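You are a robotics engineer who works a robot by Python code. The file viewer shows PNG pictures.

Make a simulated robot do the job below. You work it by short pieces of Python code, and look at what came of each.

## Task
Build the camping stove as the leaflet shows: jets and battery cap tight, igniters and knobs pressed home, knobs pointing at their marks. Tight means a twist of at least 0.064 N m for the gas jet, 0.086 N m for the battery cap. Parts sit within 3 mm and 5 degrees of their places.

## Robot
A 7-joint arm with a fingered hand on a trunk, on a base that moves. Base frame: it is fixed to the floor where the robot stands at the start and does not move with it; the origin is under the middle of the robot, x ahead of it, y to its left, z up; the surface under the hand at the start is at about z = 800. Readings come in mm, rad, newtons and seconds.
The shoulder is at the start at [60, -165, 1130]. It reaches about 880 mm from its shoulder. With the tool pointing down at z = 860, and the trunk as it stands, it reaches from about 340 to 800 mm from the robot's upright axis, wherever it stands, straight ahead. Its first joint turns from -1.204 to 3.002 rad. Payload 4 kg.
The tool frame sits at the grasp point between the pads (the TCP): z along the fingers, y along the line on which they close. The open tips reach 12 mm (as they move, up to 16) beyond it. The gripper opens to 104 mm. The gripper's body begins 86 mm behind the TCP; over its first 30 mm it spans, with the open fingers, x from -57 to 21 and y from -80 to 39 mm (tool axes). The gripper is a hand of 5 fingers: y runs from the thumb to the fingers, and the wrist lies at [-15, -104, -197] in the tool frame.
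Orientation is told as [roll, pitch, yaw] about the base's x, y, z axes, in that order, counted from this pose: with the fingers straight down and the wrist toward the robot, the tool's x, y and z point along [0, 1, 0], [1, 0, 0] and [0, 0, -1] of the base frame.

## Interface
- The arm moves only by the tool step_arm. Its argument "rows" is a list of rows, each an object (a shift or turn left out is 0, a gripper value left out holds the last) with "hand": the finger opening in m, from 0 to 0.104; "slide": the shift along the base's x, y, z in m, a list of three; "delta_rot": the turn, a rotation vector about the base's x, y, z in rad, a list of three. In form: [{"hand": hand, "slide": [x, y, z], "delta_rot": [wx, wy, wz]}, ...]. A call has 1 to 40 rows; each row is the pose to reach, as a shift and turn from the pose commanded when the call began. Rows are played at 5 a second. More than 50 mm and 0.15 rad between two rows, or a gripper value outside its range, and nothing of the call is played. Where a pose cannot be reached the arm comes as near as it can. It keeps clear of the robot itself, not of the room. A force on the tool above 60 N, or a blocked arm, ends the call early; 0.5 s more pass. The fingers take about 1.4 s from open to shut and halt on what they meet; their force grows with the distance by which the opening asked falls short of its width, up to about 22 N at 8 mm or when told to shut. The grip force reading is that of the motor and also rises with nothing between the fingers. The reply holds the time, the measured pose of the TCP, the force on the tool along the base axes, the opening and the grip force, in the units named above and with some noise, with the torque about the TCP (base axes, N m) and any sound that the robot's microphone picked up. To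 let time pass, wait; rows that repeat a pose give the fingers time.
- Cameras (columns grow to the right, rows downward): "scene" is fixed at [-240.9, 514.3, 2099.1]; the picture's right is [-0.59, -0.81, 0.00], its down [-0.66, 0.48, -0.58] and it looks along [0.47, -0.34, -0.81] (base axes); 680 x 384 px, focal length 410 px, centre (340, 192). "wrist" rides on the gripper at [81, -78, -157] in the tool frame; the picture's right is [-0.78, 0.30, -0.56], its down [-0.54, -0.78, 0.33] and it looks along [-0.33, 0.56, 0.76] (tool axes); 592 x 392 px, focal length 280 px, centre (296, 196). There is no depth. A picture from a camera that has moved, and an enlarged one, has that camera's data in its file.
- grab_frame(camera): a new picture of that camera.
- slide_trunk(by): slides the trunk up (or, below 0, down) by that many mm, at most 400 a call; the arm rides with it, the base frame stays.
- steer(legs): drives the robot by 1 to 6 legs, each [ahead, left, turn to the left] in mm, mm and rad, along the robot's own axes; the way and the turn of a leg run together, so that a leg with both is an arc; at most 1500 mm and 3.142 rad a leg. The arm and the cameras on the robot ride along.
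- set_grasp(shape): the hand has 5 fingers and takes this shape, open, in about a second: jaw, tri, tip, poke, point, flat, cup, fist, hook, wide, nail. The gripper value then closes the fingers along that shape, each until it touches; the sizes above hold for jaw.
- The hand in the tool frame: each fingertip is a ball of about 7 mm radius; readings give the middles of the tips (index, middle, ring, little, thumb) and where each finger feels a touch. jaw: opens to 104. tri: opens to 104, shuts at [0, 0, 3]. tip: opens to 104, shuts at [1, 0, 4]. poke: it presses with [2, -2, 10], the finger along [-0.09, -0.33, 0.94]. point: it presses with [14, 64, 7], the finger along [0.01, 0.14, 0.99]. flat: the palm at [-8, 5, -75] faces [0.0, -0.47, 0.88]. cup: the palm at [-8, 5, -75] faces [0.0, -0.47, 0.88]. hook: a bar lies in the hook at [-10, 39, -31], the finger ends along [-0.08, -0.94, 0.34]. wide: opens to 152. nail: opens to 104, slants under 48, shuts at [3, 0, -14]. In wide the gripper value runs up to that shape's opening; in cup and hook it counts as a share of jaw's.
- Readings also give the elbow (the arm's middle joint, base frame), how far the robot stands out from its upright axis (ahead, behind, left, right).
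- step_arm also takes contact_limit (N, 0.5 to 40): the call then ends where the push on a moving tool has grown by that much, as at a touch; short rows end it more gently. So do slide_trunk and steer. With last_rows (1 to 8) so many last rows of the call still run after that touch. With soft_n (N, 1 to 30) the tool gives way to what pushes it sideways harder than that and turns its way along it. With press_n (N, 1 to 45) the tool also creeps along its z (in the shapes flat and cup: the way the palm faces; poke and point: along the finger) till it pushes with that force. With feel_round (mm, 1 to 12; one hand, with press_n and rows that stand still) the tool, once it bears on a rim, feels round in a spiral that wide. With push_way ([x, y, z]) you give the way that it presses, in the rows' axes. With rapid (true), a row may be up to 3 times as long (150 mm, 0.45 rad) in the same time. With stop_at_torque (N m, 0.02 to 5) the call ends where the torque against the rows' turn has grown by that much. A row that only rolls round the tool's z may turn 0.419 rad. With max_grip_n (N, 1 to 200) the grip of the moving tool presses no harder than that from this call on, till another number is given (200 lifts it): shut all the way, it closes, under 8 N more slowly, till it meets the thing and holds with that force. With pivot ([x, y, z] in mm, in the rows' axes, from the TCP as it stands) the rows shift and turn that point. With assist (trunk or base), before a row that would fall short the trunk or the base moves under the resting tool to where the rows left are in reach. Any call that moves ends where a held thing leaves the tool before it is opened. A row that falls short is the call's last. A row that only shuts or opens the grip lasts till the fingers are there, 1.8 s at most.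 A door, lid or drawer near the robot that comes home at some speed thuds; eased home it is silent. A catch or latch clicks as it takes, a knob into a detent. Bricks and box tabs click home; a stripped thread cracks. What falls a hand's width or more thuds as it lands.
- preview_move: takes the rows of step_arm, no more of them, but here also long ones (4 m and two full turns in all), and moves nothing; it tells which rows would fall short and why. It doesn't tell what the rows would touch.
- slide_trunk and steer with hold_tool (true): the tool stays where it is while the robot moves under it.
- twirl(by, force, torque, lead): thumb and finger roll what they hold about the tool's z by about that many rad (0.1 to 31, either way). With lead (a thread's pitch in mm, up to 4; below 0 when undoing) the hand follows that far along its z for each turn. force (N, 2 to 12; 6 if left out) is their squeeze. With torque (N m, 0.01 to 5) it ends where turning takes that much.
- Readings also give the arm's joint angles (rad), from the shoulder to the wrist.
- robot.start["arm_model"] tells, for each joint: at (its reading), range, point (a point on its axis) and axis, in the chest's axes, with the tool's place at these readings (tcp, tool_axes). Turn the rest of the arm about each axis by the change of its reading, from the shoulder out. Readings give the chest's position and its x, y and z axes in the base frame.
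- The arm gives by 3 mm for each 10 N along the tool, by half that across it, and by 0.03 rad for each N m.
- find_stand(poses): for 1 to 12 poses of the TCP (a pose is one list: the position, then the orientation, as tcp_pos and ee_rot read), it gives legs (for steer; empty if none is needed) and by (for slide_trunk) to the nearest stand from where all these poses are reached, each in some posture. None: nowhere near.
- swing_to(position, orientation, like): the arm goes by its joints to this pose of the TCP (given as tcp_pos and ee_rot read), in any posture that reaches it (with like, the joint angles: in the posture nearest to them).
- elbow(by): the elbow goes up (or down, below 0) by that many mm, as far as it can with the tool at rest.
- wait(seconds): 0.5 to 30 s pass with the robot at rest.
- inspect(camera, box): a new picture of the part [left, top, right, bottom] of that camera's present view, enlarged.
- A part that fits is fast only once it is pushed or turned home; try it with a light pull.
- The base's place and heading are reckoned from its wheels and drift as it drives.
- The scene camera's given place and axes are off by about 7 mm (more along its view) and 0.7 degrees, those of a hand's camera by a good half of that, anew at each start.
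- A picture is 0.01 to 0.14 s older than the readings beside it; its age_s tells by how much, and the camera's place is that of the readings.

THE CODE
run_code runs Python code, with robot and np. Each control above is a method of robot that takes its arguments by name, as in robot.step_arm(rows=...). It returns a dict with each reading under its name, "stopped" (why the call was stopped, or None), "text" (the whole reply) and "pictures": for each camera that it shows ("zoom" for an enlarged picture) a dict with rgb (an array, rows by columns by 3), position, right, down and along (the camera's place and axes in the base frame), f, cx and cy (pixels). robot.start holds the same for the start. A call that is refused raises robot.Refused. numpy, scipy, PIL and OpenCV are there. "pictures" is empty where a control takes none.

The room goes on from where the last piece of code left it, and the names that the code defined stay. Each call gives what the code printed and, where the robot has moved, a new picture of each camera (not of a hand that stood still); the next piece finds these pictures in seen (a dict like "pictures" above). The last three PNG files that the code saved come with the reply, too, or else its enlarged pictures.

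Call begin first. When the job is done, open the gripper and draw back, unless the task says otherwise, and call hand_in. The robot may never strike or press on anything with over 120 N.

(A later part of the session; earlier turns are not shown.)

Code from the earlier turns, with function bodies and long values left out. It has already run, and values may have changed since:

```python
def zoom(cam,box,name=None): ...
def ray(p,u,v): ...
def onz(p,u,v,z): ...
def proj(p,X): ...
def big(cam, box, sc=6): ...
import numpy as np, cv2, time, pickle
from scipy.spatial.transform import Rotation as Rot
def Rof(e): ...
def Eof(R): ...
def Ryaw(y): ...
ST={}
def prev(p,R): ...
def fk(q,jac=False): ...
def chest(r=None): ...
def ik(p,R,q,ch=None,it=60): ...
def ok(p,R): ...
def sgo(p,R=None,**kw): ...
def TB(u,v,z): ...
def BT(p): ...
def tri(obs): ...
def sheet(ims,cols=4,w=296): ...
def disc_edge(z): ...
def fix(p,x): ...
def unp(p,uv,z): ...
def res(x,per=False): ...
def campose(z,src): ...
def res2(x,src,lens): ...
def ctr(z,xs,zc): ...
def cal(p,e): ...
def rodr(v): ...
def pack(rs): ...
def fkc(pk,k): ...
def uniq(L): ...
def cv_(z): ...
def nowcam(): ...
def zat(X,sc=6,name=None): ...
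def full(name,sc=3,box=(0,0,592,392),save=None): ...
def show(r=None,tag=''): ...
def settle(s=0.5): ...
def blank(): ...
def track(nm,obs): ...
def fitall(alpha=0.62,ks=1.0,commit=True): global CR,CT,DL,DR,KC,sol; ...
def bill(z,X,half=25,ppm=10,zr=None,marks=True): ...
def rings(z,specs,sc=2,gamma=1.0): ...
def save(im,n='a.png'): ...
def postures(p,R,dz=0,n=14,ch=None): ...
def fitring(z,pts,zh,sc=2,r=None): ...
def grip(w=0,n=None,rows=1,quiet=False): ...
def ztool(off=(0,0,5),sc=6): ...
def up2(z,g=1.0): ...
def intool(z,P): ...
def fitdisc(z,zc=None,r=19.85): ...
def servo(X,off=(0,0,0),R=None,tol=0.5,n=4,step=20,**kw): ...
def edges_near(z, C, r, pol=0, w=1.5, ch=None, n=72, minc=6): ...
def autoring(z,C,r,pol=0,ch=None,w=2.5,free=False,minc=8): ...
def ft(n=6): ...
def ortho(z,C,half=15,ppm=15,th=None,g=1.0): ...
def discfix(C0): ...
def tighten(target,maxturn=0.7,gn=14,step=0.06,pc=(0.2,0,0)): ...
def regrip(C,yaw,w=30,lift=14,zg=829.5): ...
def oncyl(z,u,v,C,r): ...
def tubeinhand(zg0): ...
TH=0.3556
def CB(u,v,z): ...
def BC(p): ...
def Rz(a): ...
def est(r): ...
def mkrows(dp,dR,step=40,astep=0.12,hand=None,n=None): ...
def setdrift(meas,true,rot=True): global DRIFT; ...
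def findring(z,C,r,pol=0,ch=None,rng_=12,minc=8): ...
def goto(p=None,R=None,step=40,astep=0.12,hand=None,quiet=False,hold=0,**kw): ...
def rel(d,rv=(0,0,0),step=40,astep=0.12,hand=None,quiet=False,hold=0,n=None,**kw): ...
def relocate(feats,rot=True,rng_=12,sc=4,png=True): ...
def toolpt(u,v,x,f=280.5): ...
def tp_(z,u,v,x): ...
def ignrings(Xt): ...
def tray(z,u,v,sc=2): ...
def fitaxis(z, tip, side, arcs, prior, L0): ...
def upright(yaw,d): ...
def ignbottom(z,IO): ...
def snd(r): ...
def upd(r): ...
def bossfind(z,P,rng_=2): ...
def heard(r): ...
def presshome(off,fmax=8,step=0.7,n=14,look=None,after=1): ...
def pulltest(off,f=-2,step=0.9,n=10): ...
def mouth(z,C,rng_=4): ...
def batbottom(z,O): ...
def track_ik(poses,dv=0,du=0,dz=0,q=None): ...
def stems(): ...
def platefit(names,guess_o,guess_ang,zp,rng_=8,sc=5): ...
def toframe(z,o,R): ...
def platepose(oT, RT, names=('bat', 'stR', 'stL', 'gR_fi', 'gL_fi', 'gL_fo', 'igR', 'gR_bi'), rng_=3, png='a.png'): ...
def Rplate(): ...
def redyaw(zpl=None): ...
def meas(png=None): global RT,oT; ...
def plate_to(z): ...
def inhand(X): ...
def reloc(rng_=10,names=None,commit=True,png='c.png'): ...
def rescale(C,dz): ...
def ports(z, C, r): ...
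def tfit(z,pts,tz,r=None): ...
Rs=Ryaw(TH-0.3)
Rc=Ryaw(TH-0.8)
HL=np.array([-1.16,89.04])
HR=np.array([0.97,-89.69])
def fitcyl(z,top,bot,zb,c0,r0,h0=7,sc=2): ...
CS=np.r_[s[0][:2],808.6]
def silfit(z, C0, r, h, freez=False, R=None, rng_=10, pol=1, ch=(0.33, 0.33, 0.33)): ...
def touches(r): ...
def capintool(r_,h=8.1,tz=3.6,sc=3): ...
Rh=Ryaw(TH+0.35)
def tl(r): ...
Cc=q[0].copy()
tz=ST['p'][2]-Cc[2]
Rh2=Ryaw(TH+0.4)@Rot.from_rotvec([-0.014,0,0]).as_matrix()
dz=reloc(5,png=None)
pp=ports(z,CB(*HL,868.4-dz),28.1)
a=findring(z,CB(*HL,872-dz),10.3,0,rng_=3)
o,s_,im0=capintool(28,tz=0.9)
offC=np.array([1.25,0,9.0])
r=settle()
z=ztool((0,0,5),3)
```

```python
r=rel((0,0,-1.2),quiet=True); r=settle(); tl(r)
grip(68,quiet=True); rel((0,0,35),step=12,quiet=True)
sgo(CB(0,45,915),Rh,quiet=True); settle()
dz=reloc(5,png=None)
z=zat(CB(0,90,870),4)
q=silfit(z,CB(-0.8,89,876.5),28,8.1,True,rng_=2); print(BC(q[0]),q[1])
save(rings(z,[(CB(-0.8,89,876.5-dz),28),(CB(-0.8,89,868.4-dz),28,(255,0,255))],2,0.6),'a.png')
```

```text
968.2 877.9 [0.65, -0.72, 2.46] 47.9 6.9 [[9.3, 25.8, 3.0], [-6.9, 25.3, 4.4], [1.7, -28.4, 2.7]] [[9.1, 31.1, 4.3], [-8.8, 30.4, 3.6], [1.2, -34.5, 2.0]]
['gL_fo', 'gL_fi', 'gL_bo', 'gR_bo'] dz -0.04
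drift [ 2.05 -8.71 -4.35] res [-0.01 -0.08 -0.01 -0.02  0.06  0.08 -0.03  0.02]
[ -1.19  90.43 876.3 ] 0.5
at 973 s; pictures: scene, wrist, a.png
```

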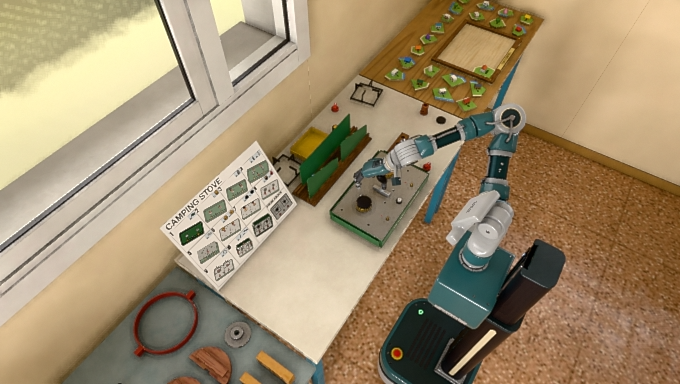

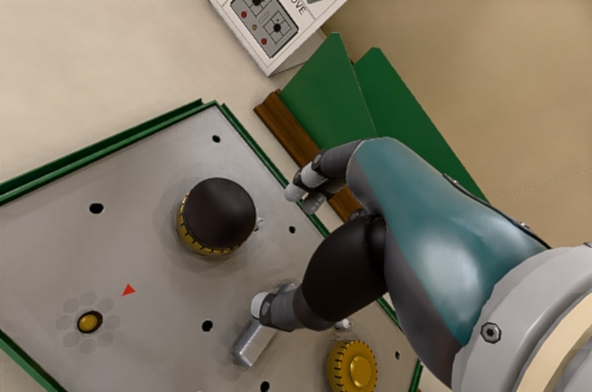

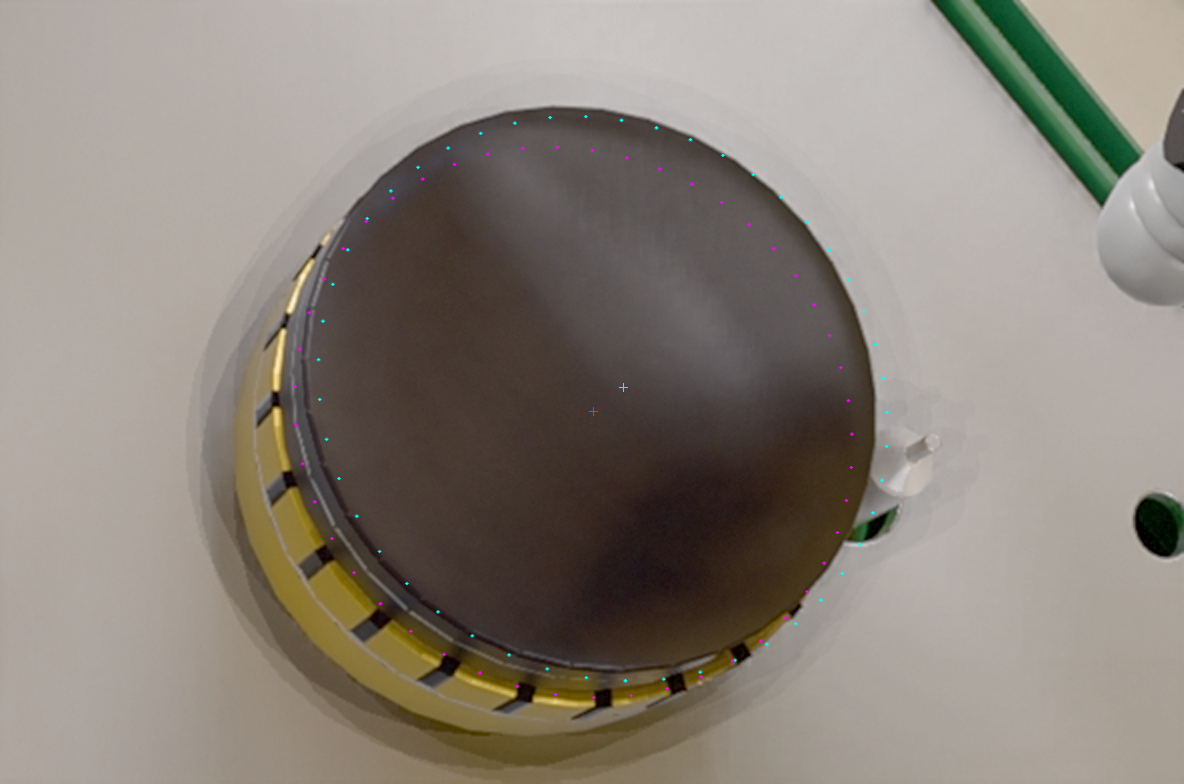

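```python
rel((0,0,20),quiet=True)
sgo(TB(280,-700,930),Rc,quiet=True)
r=upd(robot.set_grasp(shape='nail')); grip(49,quiet=True); r=settle(); tl(r)
sgo(np.r_[CS[:2]+[-3,-10],850],Rc,quiet=True); r=settle(); tl(r)
z=zat(CS,5); q=silfit(z,CS,22,8.1,True,rng_=4); print(q,q[0]-CS)
save(rings(z,[(q[0],22),(q[0]-[0,0,8.1],22,(255,0,255))],1,0.6),'a.png')
```

```text
980.4 930.2 [0.18, 0.19, 0.19] 49.8 0.1 [] [[1.3, 31.7, -12.5], [-9.3, -4.0, -46.3], [0.0, -32.1, -14.0]]
982.2 851.3 [0.02, 0.03, -0.27] 49.1 0.1 [] [[1.3, 31.7, -12.5], [-9.3, -4.0, -46.3], [0.0, -32.1, -14.0]]
(array([ 561.63, -629.02,  807.62]), np.float64(0.47)) [-1.12  0.08 -0.98]
at 982 s; pictures: scene, wrist, a.png
```

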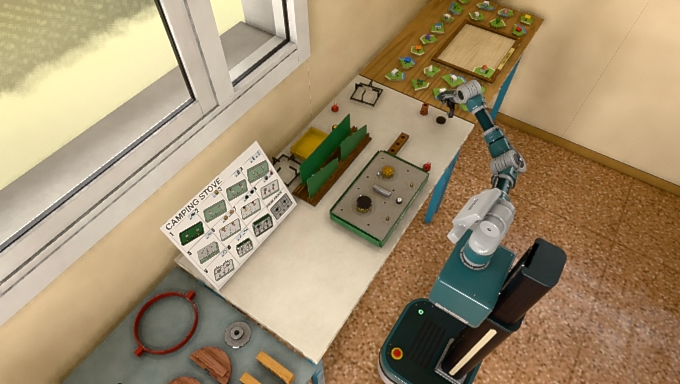

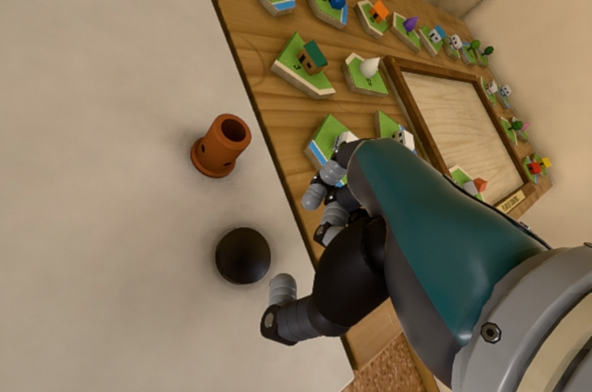

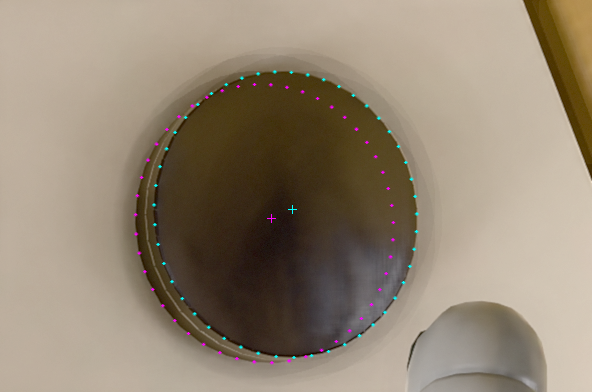

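```python
CS=q[0].copy()
grip(51,quiet=True); r=settle(); tl(r)
Rn=Rc@Rot.from_rotvec([-0.01,0,0]).as_matrix()
offN=np.array([0.7,-0.2,-13])
servo((CS[0],CS[1],828),offN,Rn,n=3,contact_limit=3)
z=ztool((0,0,5),3); q=silfit(z,CS,22,8.1,rng_=3); print(q,q[0]-CS); CS[:2]=q[0][:2]
servo((CS[0],CS[1],818),offN,Rn,n=3,step=4,contact_limit=2)
r=rel((0,0,-14),step=1.5,contact_limit=2,quiet=True); r=settle(); tl(r)
z=ztool((0,0,-8),3); save(rings(z,[(CS,22)],2,0.6),'a.png')
```

```text
983.1 851.3 [-0.33, -0.1, -0.04] 51.4 0.1 [] [[0.8, 33.0, -11.6], [-9.3, -4.0, -46.3], [0.9, -33.5, -11.2]]
servo 2 err [-0.08 -0.26  0.97] rot [ 1.42  0.83 -1.36] mrad
(array([ 560.73, -628.28,  807.62]), np.float64(0.34)) [-0.9   0.74  0.  ]
servo 1 err [-0.26  0.17 -0.28] rot [ 1.41  2.96 -0.92] mrad
 t 990.6 p [ 560.9 -629.4  797.1] e [-0.   -0.01 -0.44] raw [561.9, -621.4, 797.8] F [0.3, -0.3, 0.5] T [0.0, 0.03, 0.0] w 51.0 g 0.1 stop: stopped in row 9: the force on the tool changed by as much as was asked; the commanded pose now lies on the row's line, as far along as the tool got
    | touch: [-, -, -, -, [-2.4, -28.8, -3.8]]
    | stops so far: 1, the hardest at 63 N
    | stopped in row 9: the force on the tool changed by as much as was asked; the commanded pose now lies on the row's line, as far along as the tool got
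991.1 797.5 [-0.39, -0.18, 0.41] 51.0 0.0 [[-3.7, -29.0, -3.8]] [[0.8, 33.0, -11.6], [-9.3, -4.0, -46.3], [-0.3, -34.1, -13.5]]
at 991 s; pictures: scene, wrist, a.png
```

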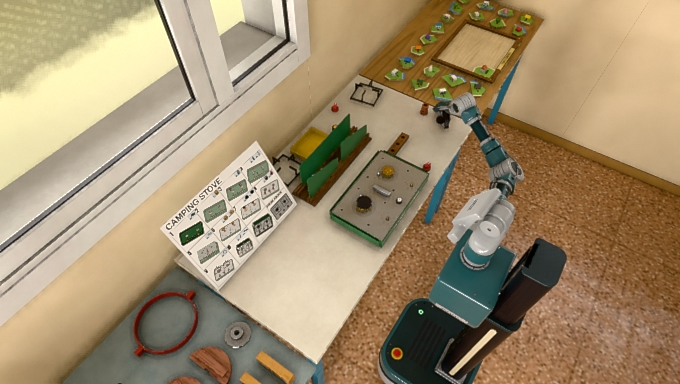

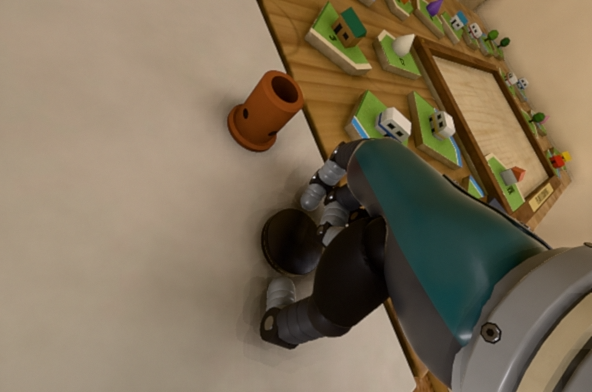

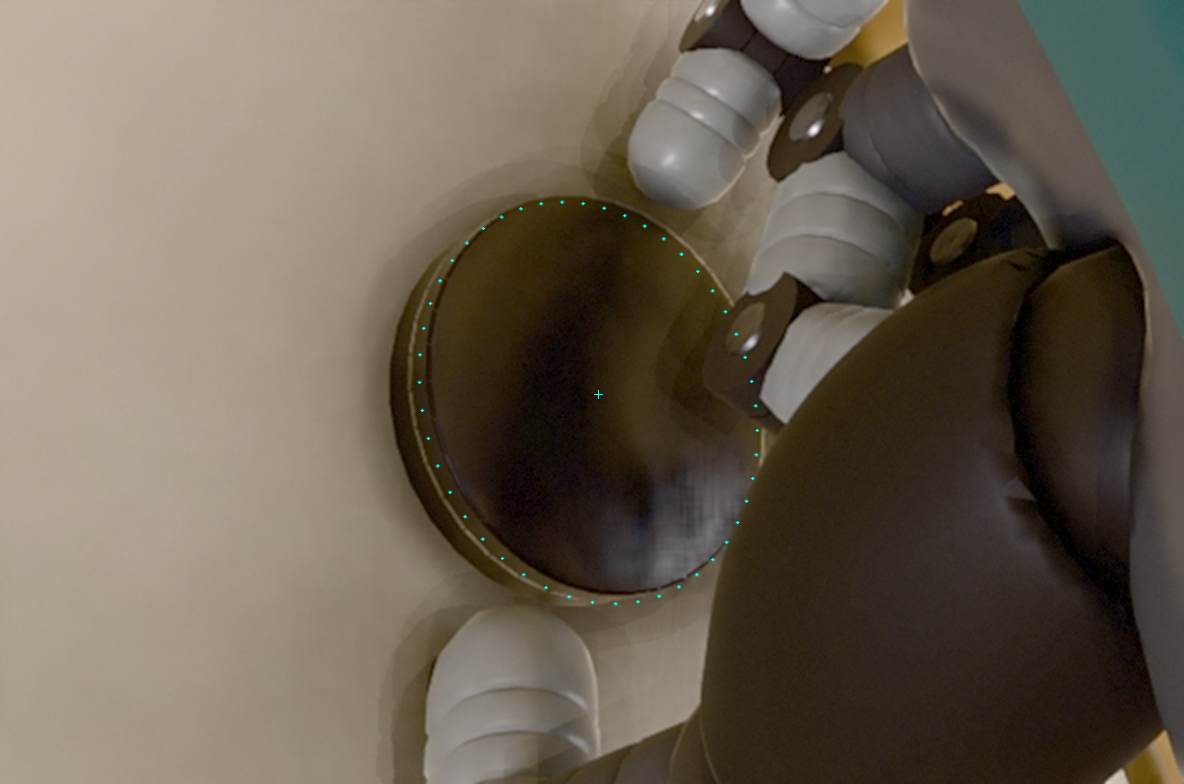

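```python
rel((0,0,18),step=6,quiet=True); grip(47,quiet=True); r=settle(); r=settle(); tl(r)
Rn=Rc@Rot.from_rotvec([0.0,0,0]).as_matrix()
z=ztool((0,0,5),3); q=silfit(z,CS+[0,0,0.8],22,8.1,rng_=3); print(q,q[0]-CS); CS=q[0].copy()
offN=np.array([0.9,-0.2,-14])
servo((CS[0],CS[1],819),offN,Rn,n=3,step=4,contact_limit=2)
r=rel((0,0,-14),step=1.5,contact_limit=2,quiet=True); r=settle(); tl(r)
for i in range(4):
    r=rel((0,0,-0.7),quiet=True); r=settle(); tl(r)
    if r['mean force'][2]>3: break
z=ztool((0,0,-8),3); save(rings(z,[(CS,22)],2,0.6),'a.png')
```

```text
993.8 814.9 [-0.12, 0.01, 0.24] 44.9 0.1 [] [[0.7, 30.3, -14.3], [-9.0, -3.5, -46.8], [0.2, -31.4, -14.0]]
(array([ 560.9 , -628.73,  808.42]), np.float64(0.36)) [ 0.17 -0.45  0.8 ]
servo 2 err [-0.06  0.25 -0.21] rot [ 2.54  2.39 -2.25] mrad
 t 999.1 p [ 560.2 -628.9  794.5] e [-0.   -0.   -0.44] raw [560.8, -620.4, 794.7] F [-2.1, -0.8, 1.1] T [0.01, 0.0, -0.01] w 47.0 g 0.2 stop: stopped in row 10: the force on the tool changed by as much as was asked; the commanded pose now lies on the row's line, as far along as the tool got
    | touch: [-, -, -, -, [-3.4, -26.4, -6.2]]
    | stops so far: 1, the hardest at 63 N
    | stopped in row 10: the force on the tool changed by as much as was asked; the commanded pose now lies on the row's line, as far along as the tool got
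999.6 795.2 [-0.08, -0.06, 0.98] 46.6 0.1 [[-2.3, -26.3, -6.8]] [[0.7, 30.3, -14.3], [-9.0, -3.5, -46.8], [0.2, -31.4, -14.0]]
1000.4 793.7 [-0.62, 0.13, 2.43] 46.6 0.0 [[-2.4, -25.8, -5.5]] [[0.7, 30.3, -14.3], [-9.0, -3.5, -46.8], [0.2, -31.4, -14.0]]
1001.2 793.6 [0.12, 0.88, 2.43] 46.6 0.0 [[-2.3, -26.1, -6.6]] [[0.7, 30.3, -14.3], [-9.0, -3.5, -46.8], [0.9, -30.6, -14.6]]
1002.0 794.8 [-0.87, 0.92, 4.07] 46.6 0.1 [[-3.2, -26.4, -5.9]] [[0.7, 30.3, -14.3], [-9.0, -3.5, -46.8], [0.9, -30.6, -14.6]]
at 1002 s; pictures: scene, wrist, a.png
```

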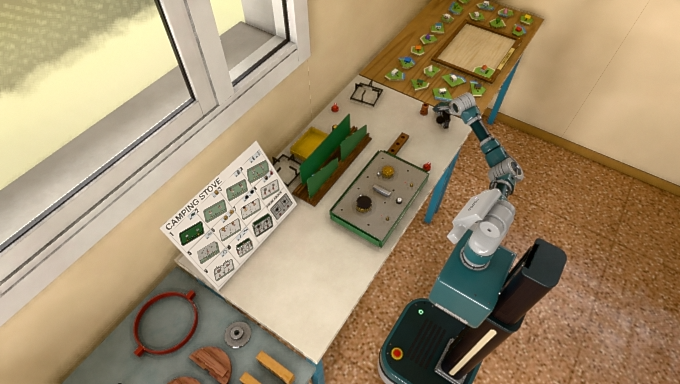

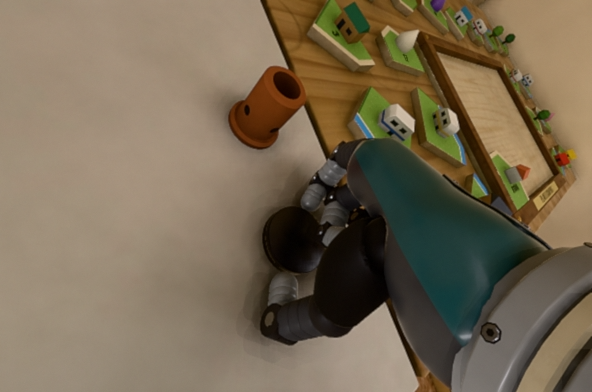

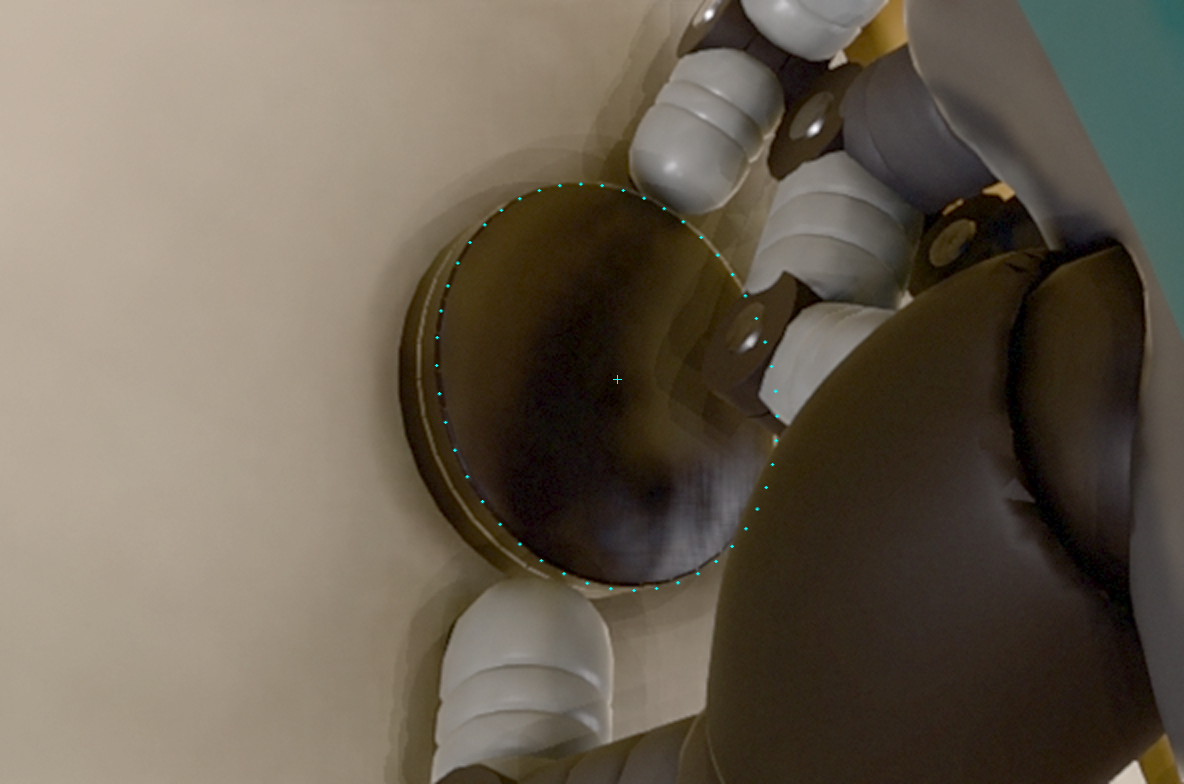

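```python
for i in range(6):
    r=rel((0,0,0),ST['R']@np.array([0.007,0,0]),quiet=True,pivot=list(ST['R']@np.array([-3,-26,-6]))); r=settle()
    print(Eof(ST['R']).round(3),r['mean force'],r.get('touch'))
    if r.get('touch',[None])[0] is not None: break
r=grip(0,5,quiet=True); tl(r); r=settle(); tl(r)
r=rel((0,0,8),step=4,quiet=True); tl(r)
ims=[]
for i in range(3):
    r=settle(1.0); tl(r)
z=ztool((0,0,-8),3); save(rings(z,[],2,0.6),'a.png')
```

```text
[-0.01  0.01 -0.44] [1.08, 0.81, 4.09] [[4.9, 26.6, -5.6], None, None, None, [-3.4, -25.7, -6.2]]
1003.8 793.4 [0.65, 0.28, 4.64] 41.9 4.9 [[3.9, 22.5, -9.2], [2.2, -22.6, -14.7]] [[2.5, 26.6, -13.5], [-8.8, -4.2, -48.3], [1.2, -28.1, -15.3]]
1004.3 793.3 [0.41, -0.99, 2.47] 41.1 4.9 [[1.9, 21.7, -11.3], [1.8, -21.3, -12.8]] [[1.6, 27.2, -15.3], [-8.7, -3.1, -52.3], [1.2, -28.1, -15.3]]
1005.1 799.4 None 40.6 5.0 [[0.7, 21.4, -14.1], [2.5, -22.3, -12.8]] [[1.1, 27.1, -15.1], [-9.3, -1.4, -57.3], [1.4, -27.8, -16.1]]
1006.1 800.2 [-0.35, 0.14, -0.54] 40.2 4.6 [[0.8, 21.0, -12.8], [2.0, -22.4, -12.4]] [[1.1, 26.6, -15.1], [-9.3, -1.4, -57.3], [1.4, -27.8, -16.1]]
1007.1 800.2 [-0.1, 0.22, -0.64] 40.2 5.3 [[0.8, 20.5, -13.4], [2.0, -21.6, -12.5]] [[1.1, 26.6, -15.1], [-9.3, -1.4, -57.3], [1.4, -27.8, -16.1]]
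1008.1 800.2 [0.2, -0.07, -0.59] 38.5 5.3 [[1.0, 21.6, -12.9], [2.4, -22.5, -11.0]] [[1.8, 26.3, -14.3], [-9.3, -1.4, -57.3], [1.5, -26.7, -14.9]]
at 1008 s; pictures: scene, wrist, a.png
```

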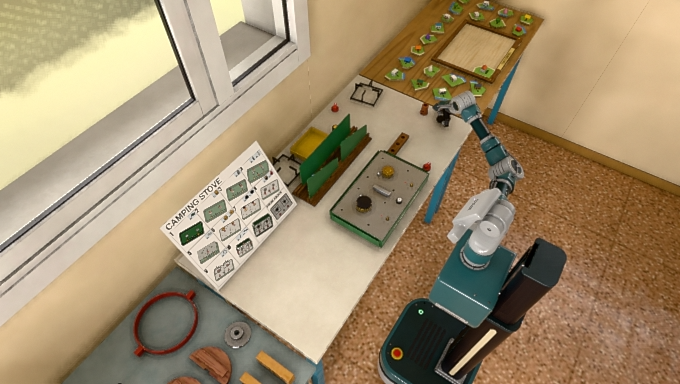

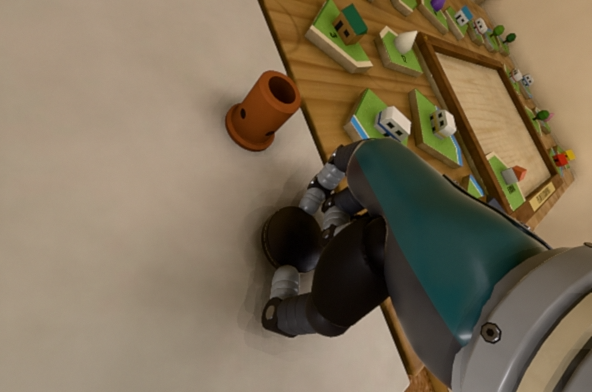

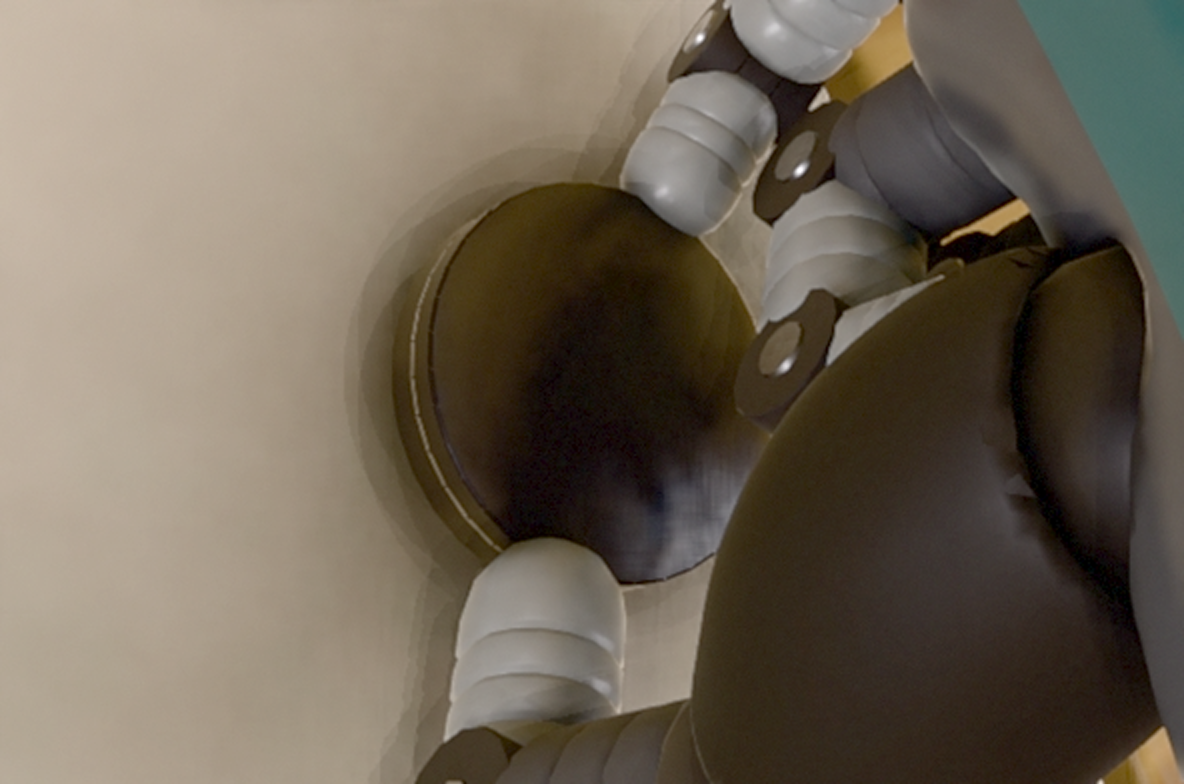

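```python
r=rel((0,0,-2.5),quiet=True); tl(r)
for i in range(8):
    r=settle(1.0); tl(r)
    if r['width']<30: break
z=ztool((0,0,-8),3); save(rings(z,[],2,0.6),'a.png')
```

```text
1008.6 797.6 None 38.0 5.3 [[1.4, 22.0, -13.2], [1.6, -21.9, -11.6]] [[1.7, 26.4, -13.9], [-9.3, -1.4, -57.3], [1.5, -26.7, -14.9]]
1009.6 797.6 [-0.05, -0.13, -0.34] 38.0 5.1 [[3.0, 22.1, -12.0], [3.1, -21.8, -11.3]] [[1.7, 26.4, -13.9], [-9.3, -1.4, -57.3], [0.9, -27.4, -14.9]]
1010.6 797.6 [0.04, -0.12, -0.25] 38.0 5.3 [[2.2, 22.2, -11.9], [3.2, -22.2, -10.8]] [[1.7, 26.4, -13.9], [-9.3, -1.4, -57.3], [0.9, -27.4, -14.9]]
1011.6 797.6 [0.17, -0.12, -0.55] 38.0 5.1 [[1.9, 21.9, -12.2], [3.2, -21.2, -10.9]] [[1.7, 26.4, -13.9], [-9.3, -1.4, -57.3], [0.9, -27.4, -14.9]]
1012.6 797.6 [-0.08, 0.11, -0.9] 38.0 5.1 [[1.5, 22.4, -12.0], [3.2, -21.9, -10.7]] [[1.7, 26.4, -13.9], [-9.3, -1.4, -57.3], [0.9, -27.4, -14.9]]
1013.6 797.6 [0.28, 0.09, -0.59] 38.0 5.6 [[1.9, 21.7, -11.6], [3.3, -21.8, -10.4]] [[1.7, 26.4, -13.9], [-9.3, -1.4, -57.3], [0.9, -27.4, -14.9]]
1014.6 797.6 [-0.07, 0.05, -0.71] 38.0 4.6 [[2.0, 21.8, -12.2], [2.6, -21.6, -10.9]] [[1.7, 26.4, -13.9], [-9.3, -1.4, -57.3], [0.9, -27.4, -14.9]]
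1015.6 797.6 [-0.17, -0.02, -0.27] 38.0 5.4 [[1.9, 22.5, -12.3], [3.3, -21.8, -10.5]] [[1.7, 26.4, -13.9], [-9.3, -1.4, -57.3], [0.9, -27.4, -14.9]]
1016.6 797.6 [-0.08, 0.27, -0.76] 38.0 4.4 [[2.1, 21.7, -11.4], [3.0, -21.8, -11.1]] [[1.7, 26.4, -13.9], [-9.3, -1.4, -57.3], [0.9, -27.4, -14.9]]
at 1017 s; pictures: scene, wrist, a.png
```

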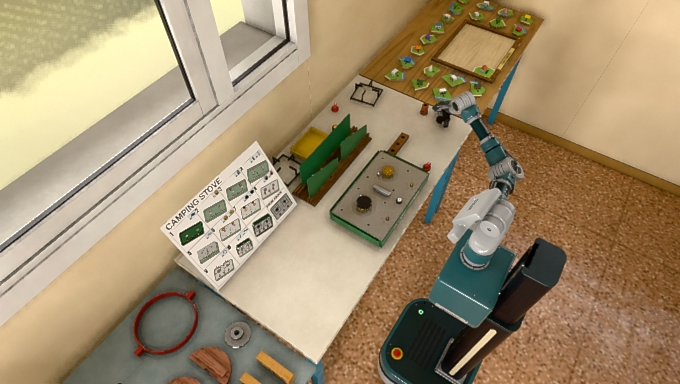

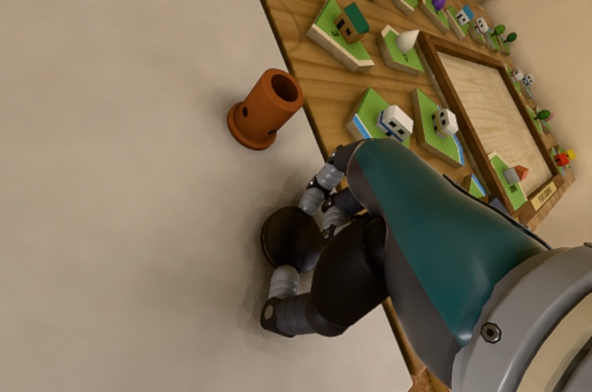

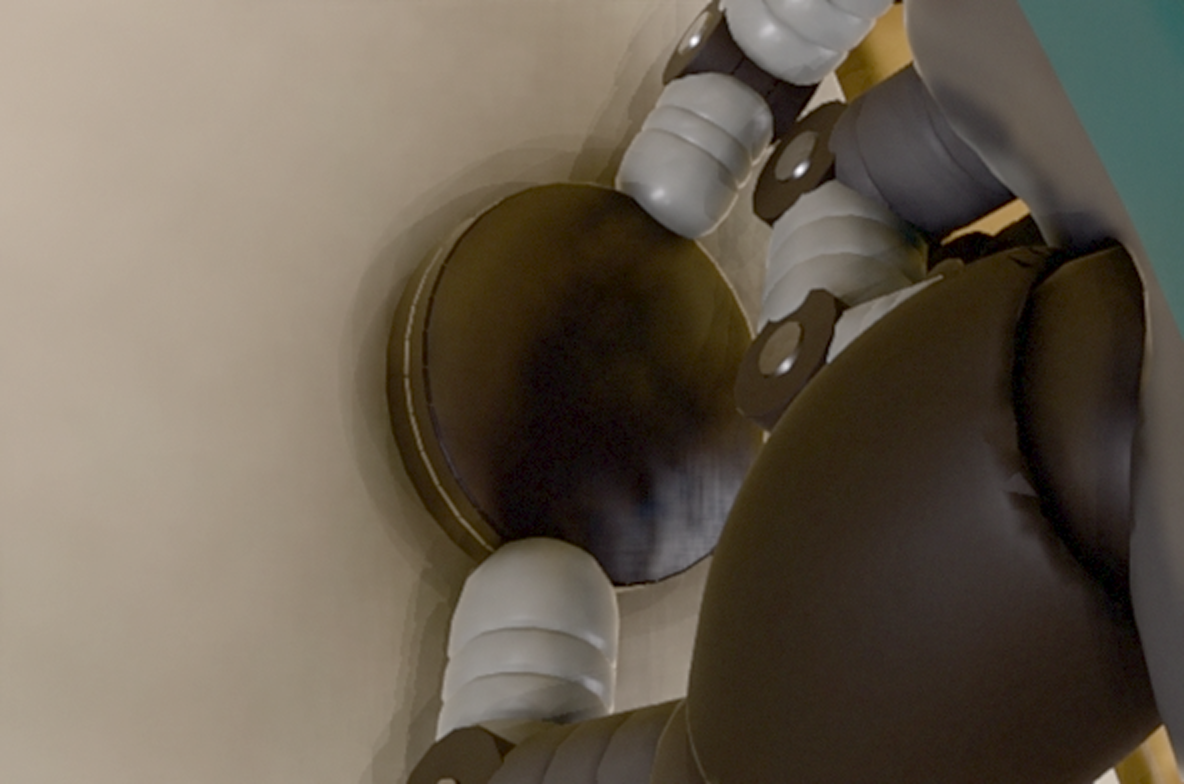

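```python
def capintool(r_,h=8.1,tz=3.6,sc=3):
    z=ztool((0,0,tz),sc); C=ST['p']+ST['R']@np.array([1,-1,tz]); Rr=ST['R']@np.diag([1,-1,-1.])
    q=silfit(z,C,r_,h,R=Rr,rng_=3); return ST['R'].T@(q[0]-ST['p']),q[1],rings(z,[(q[0],r_),(q[0]-[0,0,h],r_,(255,0,255))],1,0.5)
o,s_,im0=capintool(22,tz=-13.5); print(o,s_)
r=rel((0,0,18),step=9,quiet=True)
r=sgo(TB(300,-560,822),Ryaw(TH-0.5),step=25,astep=0.06,quiet=True); tl(r); assert not r['stopped']
r=sgo(TB(310,-520,878),Ryaw(TH-0.4),step=20,astep=0.06,quiet=True); tl(r); assert not r['stopped']
r=sgo(CB(-2,-135,878),Rs,step=25,astep=0.06,quiet=True); r=settle(); tl(r)
dz=reloc(5,png=None)
z=zat(CB(0,-90,868),4)
pp=ports(z,CB(*HR,868.4-dz),22.3); print(BC(pp[0]),pp[1:])
a=findring(z,CB(*HR,872-dz),10.1,0,rng_=3); print(BC(a[0]),a[1:])
o,s_,im1=capintool(22,tz=-13.5); print(o,s_)
save(sheet([im0,im1,rings(z,[(pp[0],22.3),(a[0],a[1])],1)],3,592),'a.png')
```

```text
[  2.28  -0.41 -13.51] 0.19
1020.0 821.6 None 37.8 5.2 [[2.4, 22.0, -12.4], [3.1, -21.9, -11.7]] [[1.7, 26.4, -13.9], [-9.3, -1.4, -57.3], [0.9, -27.4, -14.9]]
1021.2 878.5 None 37.8 5.2 [[1.0, 20.6, -11.7], [2.7, -22.8, -12.6]] [[1.7, 26.4, -13.9], [-9.3, -1.4, -57.3], [1.9, -27.2, -15.0]]
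1023.2 876.7 [0.49, 0.22, -0.65] 37.8 5.1 [[1.7, 20.8, -11.2], [3.3, -21.6, -12.9]] [[1.7, 26.4, -13.9], [-9.3, -1.4, -57.3], [1.9, -27.2, -15.0]]
['gL_bi', 'gR_fi', 'gR_bi'] dz 0.05
drift [ 2.59 -9.62 -6.71] res [ 0.01  0.02  0.01 -0.   -0.02 -0.01]
[  0.95 -89.68 868.35] (np.float64(22.27), 14)
[  1.09 -89.69 871.95] (np.float64(10.29), 64)
[  2.47  -0.17 -13.5 ] 0.27
at 1023 s; pictures: scene, wrist, a.png
```

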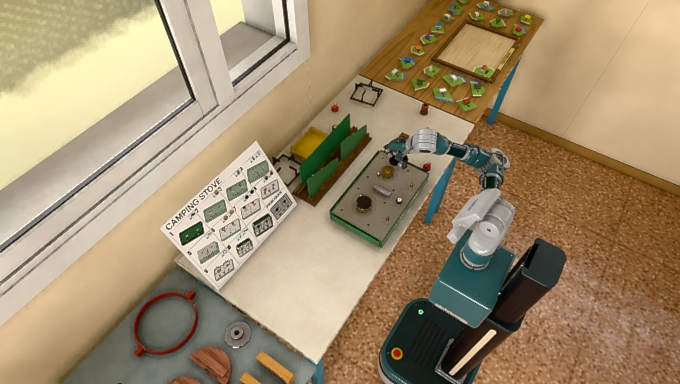

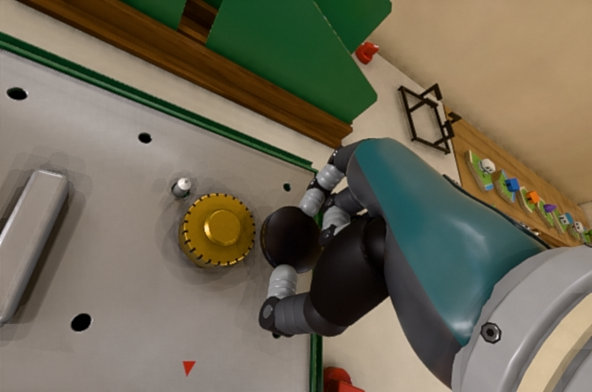

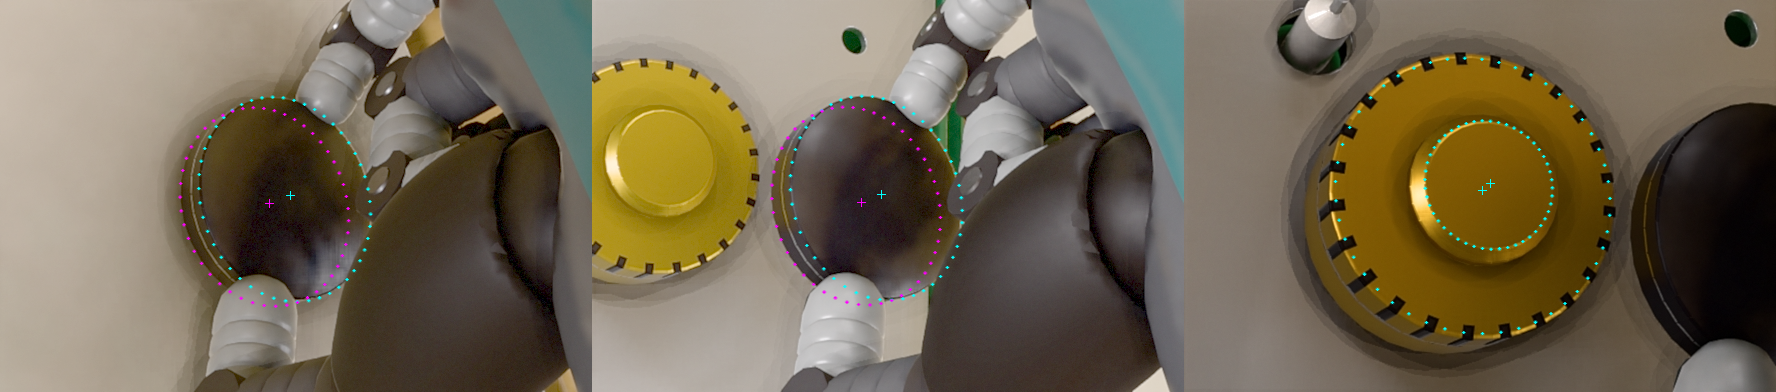

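```python
offC=np.array([2.3,-0.2,-5.4])
r=goto(CB(1.0,-89.7,881)-Rs@offC,Rs,step=20,quiet=True)
servo(CB(1.0,-89.7,876),offC,Rs,tol=0.5,n=3,contact_limit=3)
r=rel((0,0,-11),step=1.5,contact_limit=1.8,quiet=True); r=settle(); print(BC(ST['p']+ST['R']@offC)); tl(r)
z=ztool((0,0,-8),3); save(rings(z,[],2,0.6),'a.png')
```

```text
servo 2 err [ 0.02 -0.16 -0.53] rot [ 0.26 -0.88  0.01] mrad
 t 1028.0 p [ 443.9 -219.5  866.2] e [-0.    0.    0.06] raw [442.9, -211.7, 865.2] F [-1.0, -0.6, -0.7] T [0.02, -0.01, -0.03] w 37.8 g 5.2 stop: stopped in row 6: the force on the tool changed by as much as was asked; the commanded pose now lies on the row's line, as far along as the tool got
    | touch: [[2.1, 21.8, -9.0], -, -, -, [2.8, -22.5, -10.7]]
    | stops so far: 1, the hardest at 63 N
    | stopped in row 6: the force on the tool changed by as much as was asked; the commanded pose now lies on the row's line, as far along as the tool got
[  1.43 -90.21 871.16]
1028.5 865.8 [-1.05, -0.54, -0.59] 37.8 4.9 [[1.9, 21.5, -9.1], [1.8, -22.9, -11.0]] [[1.7, 26.4, -13.9], [-9.3, -1.4, -57.3], [1.7, -27.2, -15.1]]
at 1028 s; pictures: scene, wrist, a.png
```

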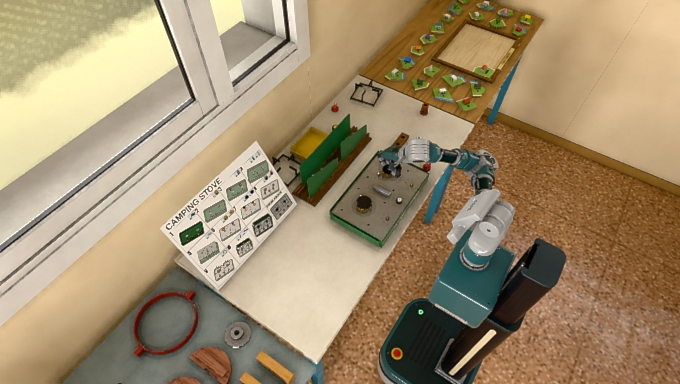

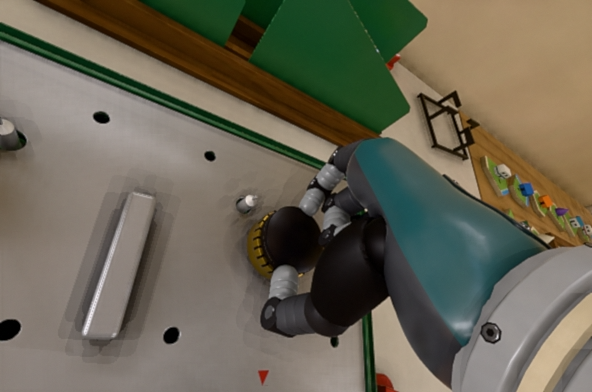

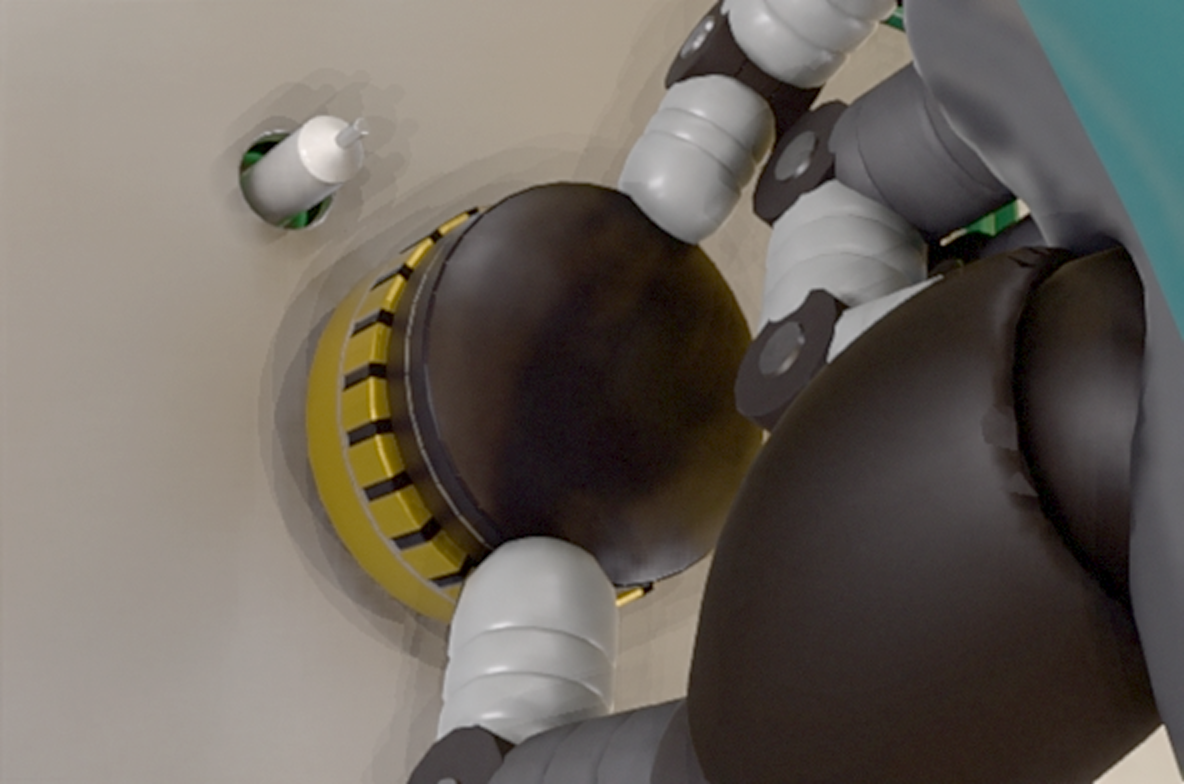

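```python
def easein(off,zmin,fz=2.0,n=8,step=0.8,k=0.3,f0=(0,0,0)):
    for i in range(n):
        f=np.array(ST['r']['mean force'])-f0; d=np.clip(f[:2]*k,-0.6,0.6)*(np.abs(f[:2])>0.45)
        r=rel((d[0],d[1],-step),quiet=True); h=heard(r); r=settle(); h+=heard(r); c=BC(ST['p']+ST['R']@off); f=np.array(r['mean force'])
        print(c.round(2),f,r['width'],h)
        if f[2]-f0[2]>fz or c[2]<zmin: break
easein(offC,867.0)
z=ztool((0,0,-8),3); save(rings(z,[],2,0.6),'a.png')
```

```text
[  1.44 -90.   869.6 ] [-1.12 -0.12  1.63] 37.8 []
[  1.44 -90.6  869.87] [-1.75 -0.51  3.31] 37.6 []
at 1030 s; pictures: scene, wrist, a.png
```

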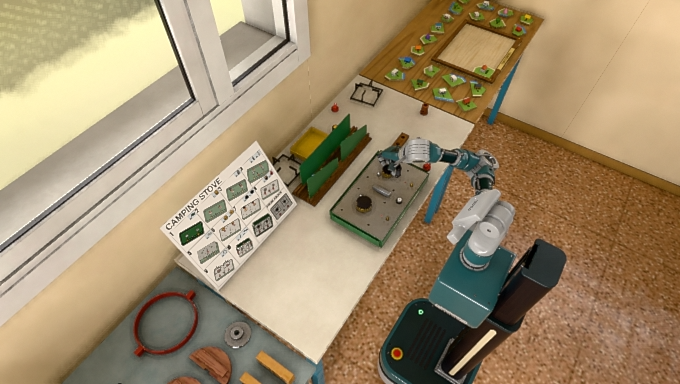

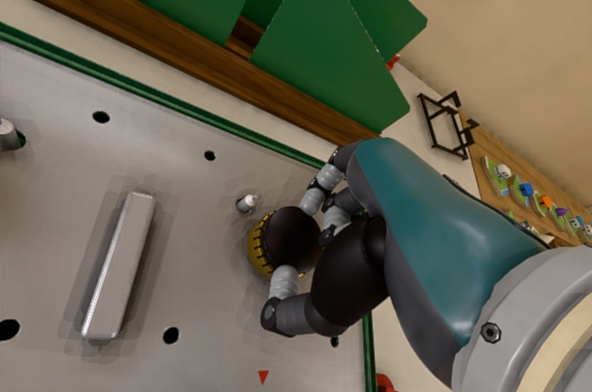

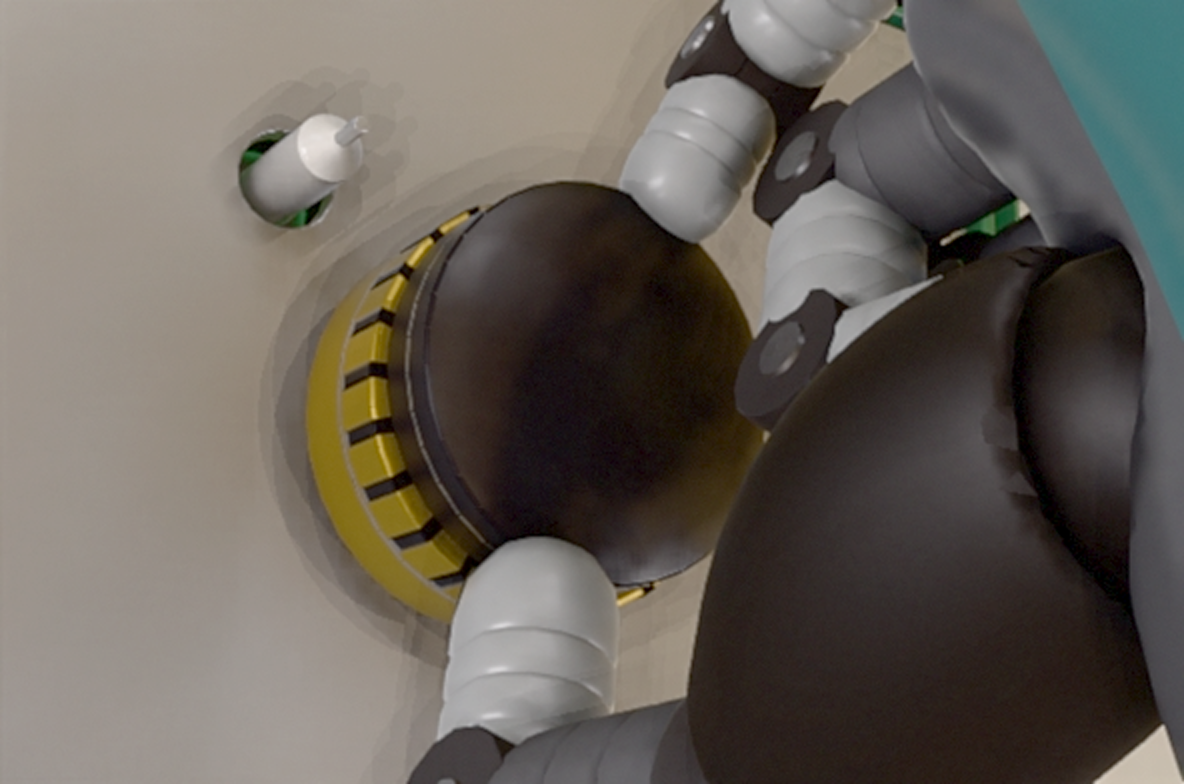

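```python
rel((0,0,1.0),quiet=True); grip(47,quiet=True); r=settle(); tl(r); rel((0,0,35),step=9,quiet=True)
sgo(CB(0,-125,905),Rs,quiet=True); settle()
dz=reloc(5,png=None)
z=zat(CB(0,-90,870),4.5)
q=silfit(z,CB(1,-89.7,876.5),22,8.1,True,rng_=2); print(BC(q[0]),q[1])
save(rings(z,[(CB(1,-89.7,876.5-dz),22),(CB(1,-89.7,868.4-dz),22,(255,0,255))],2,0.6),'a.png')
```

```text
1032.5 863.6 [0.08, 0.13, -0.57] 47.6 0.1 [] [[1.8, 31.2, -12.8], [-8.7, -4.4, -46.9], [1.6, -31.3, -13.9]]
['gL_bi', 'gR_fi', 'gR_bi'] dz -1.7
drift [ 2.89 -9.78 -7.75] res [-0.01  0.02  0.01  0.   -0.   -0.02]
[ -0.06 -88.49 882.69] 0.34
at 1035 s; pictures: scene, wrist, a.png
```

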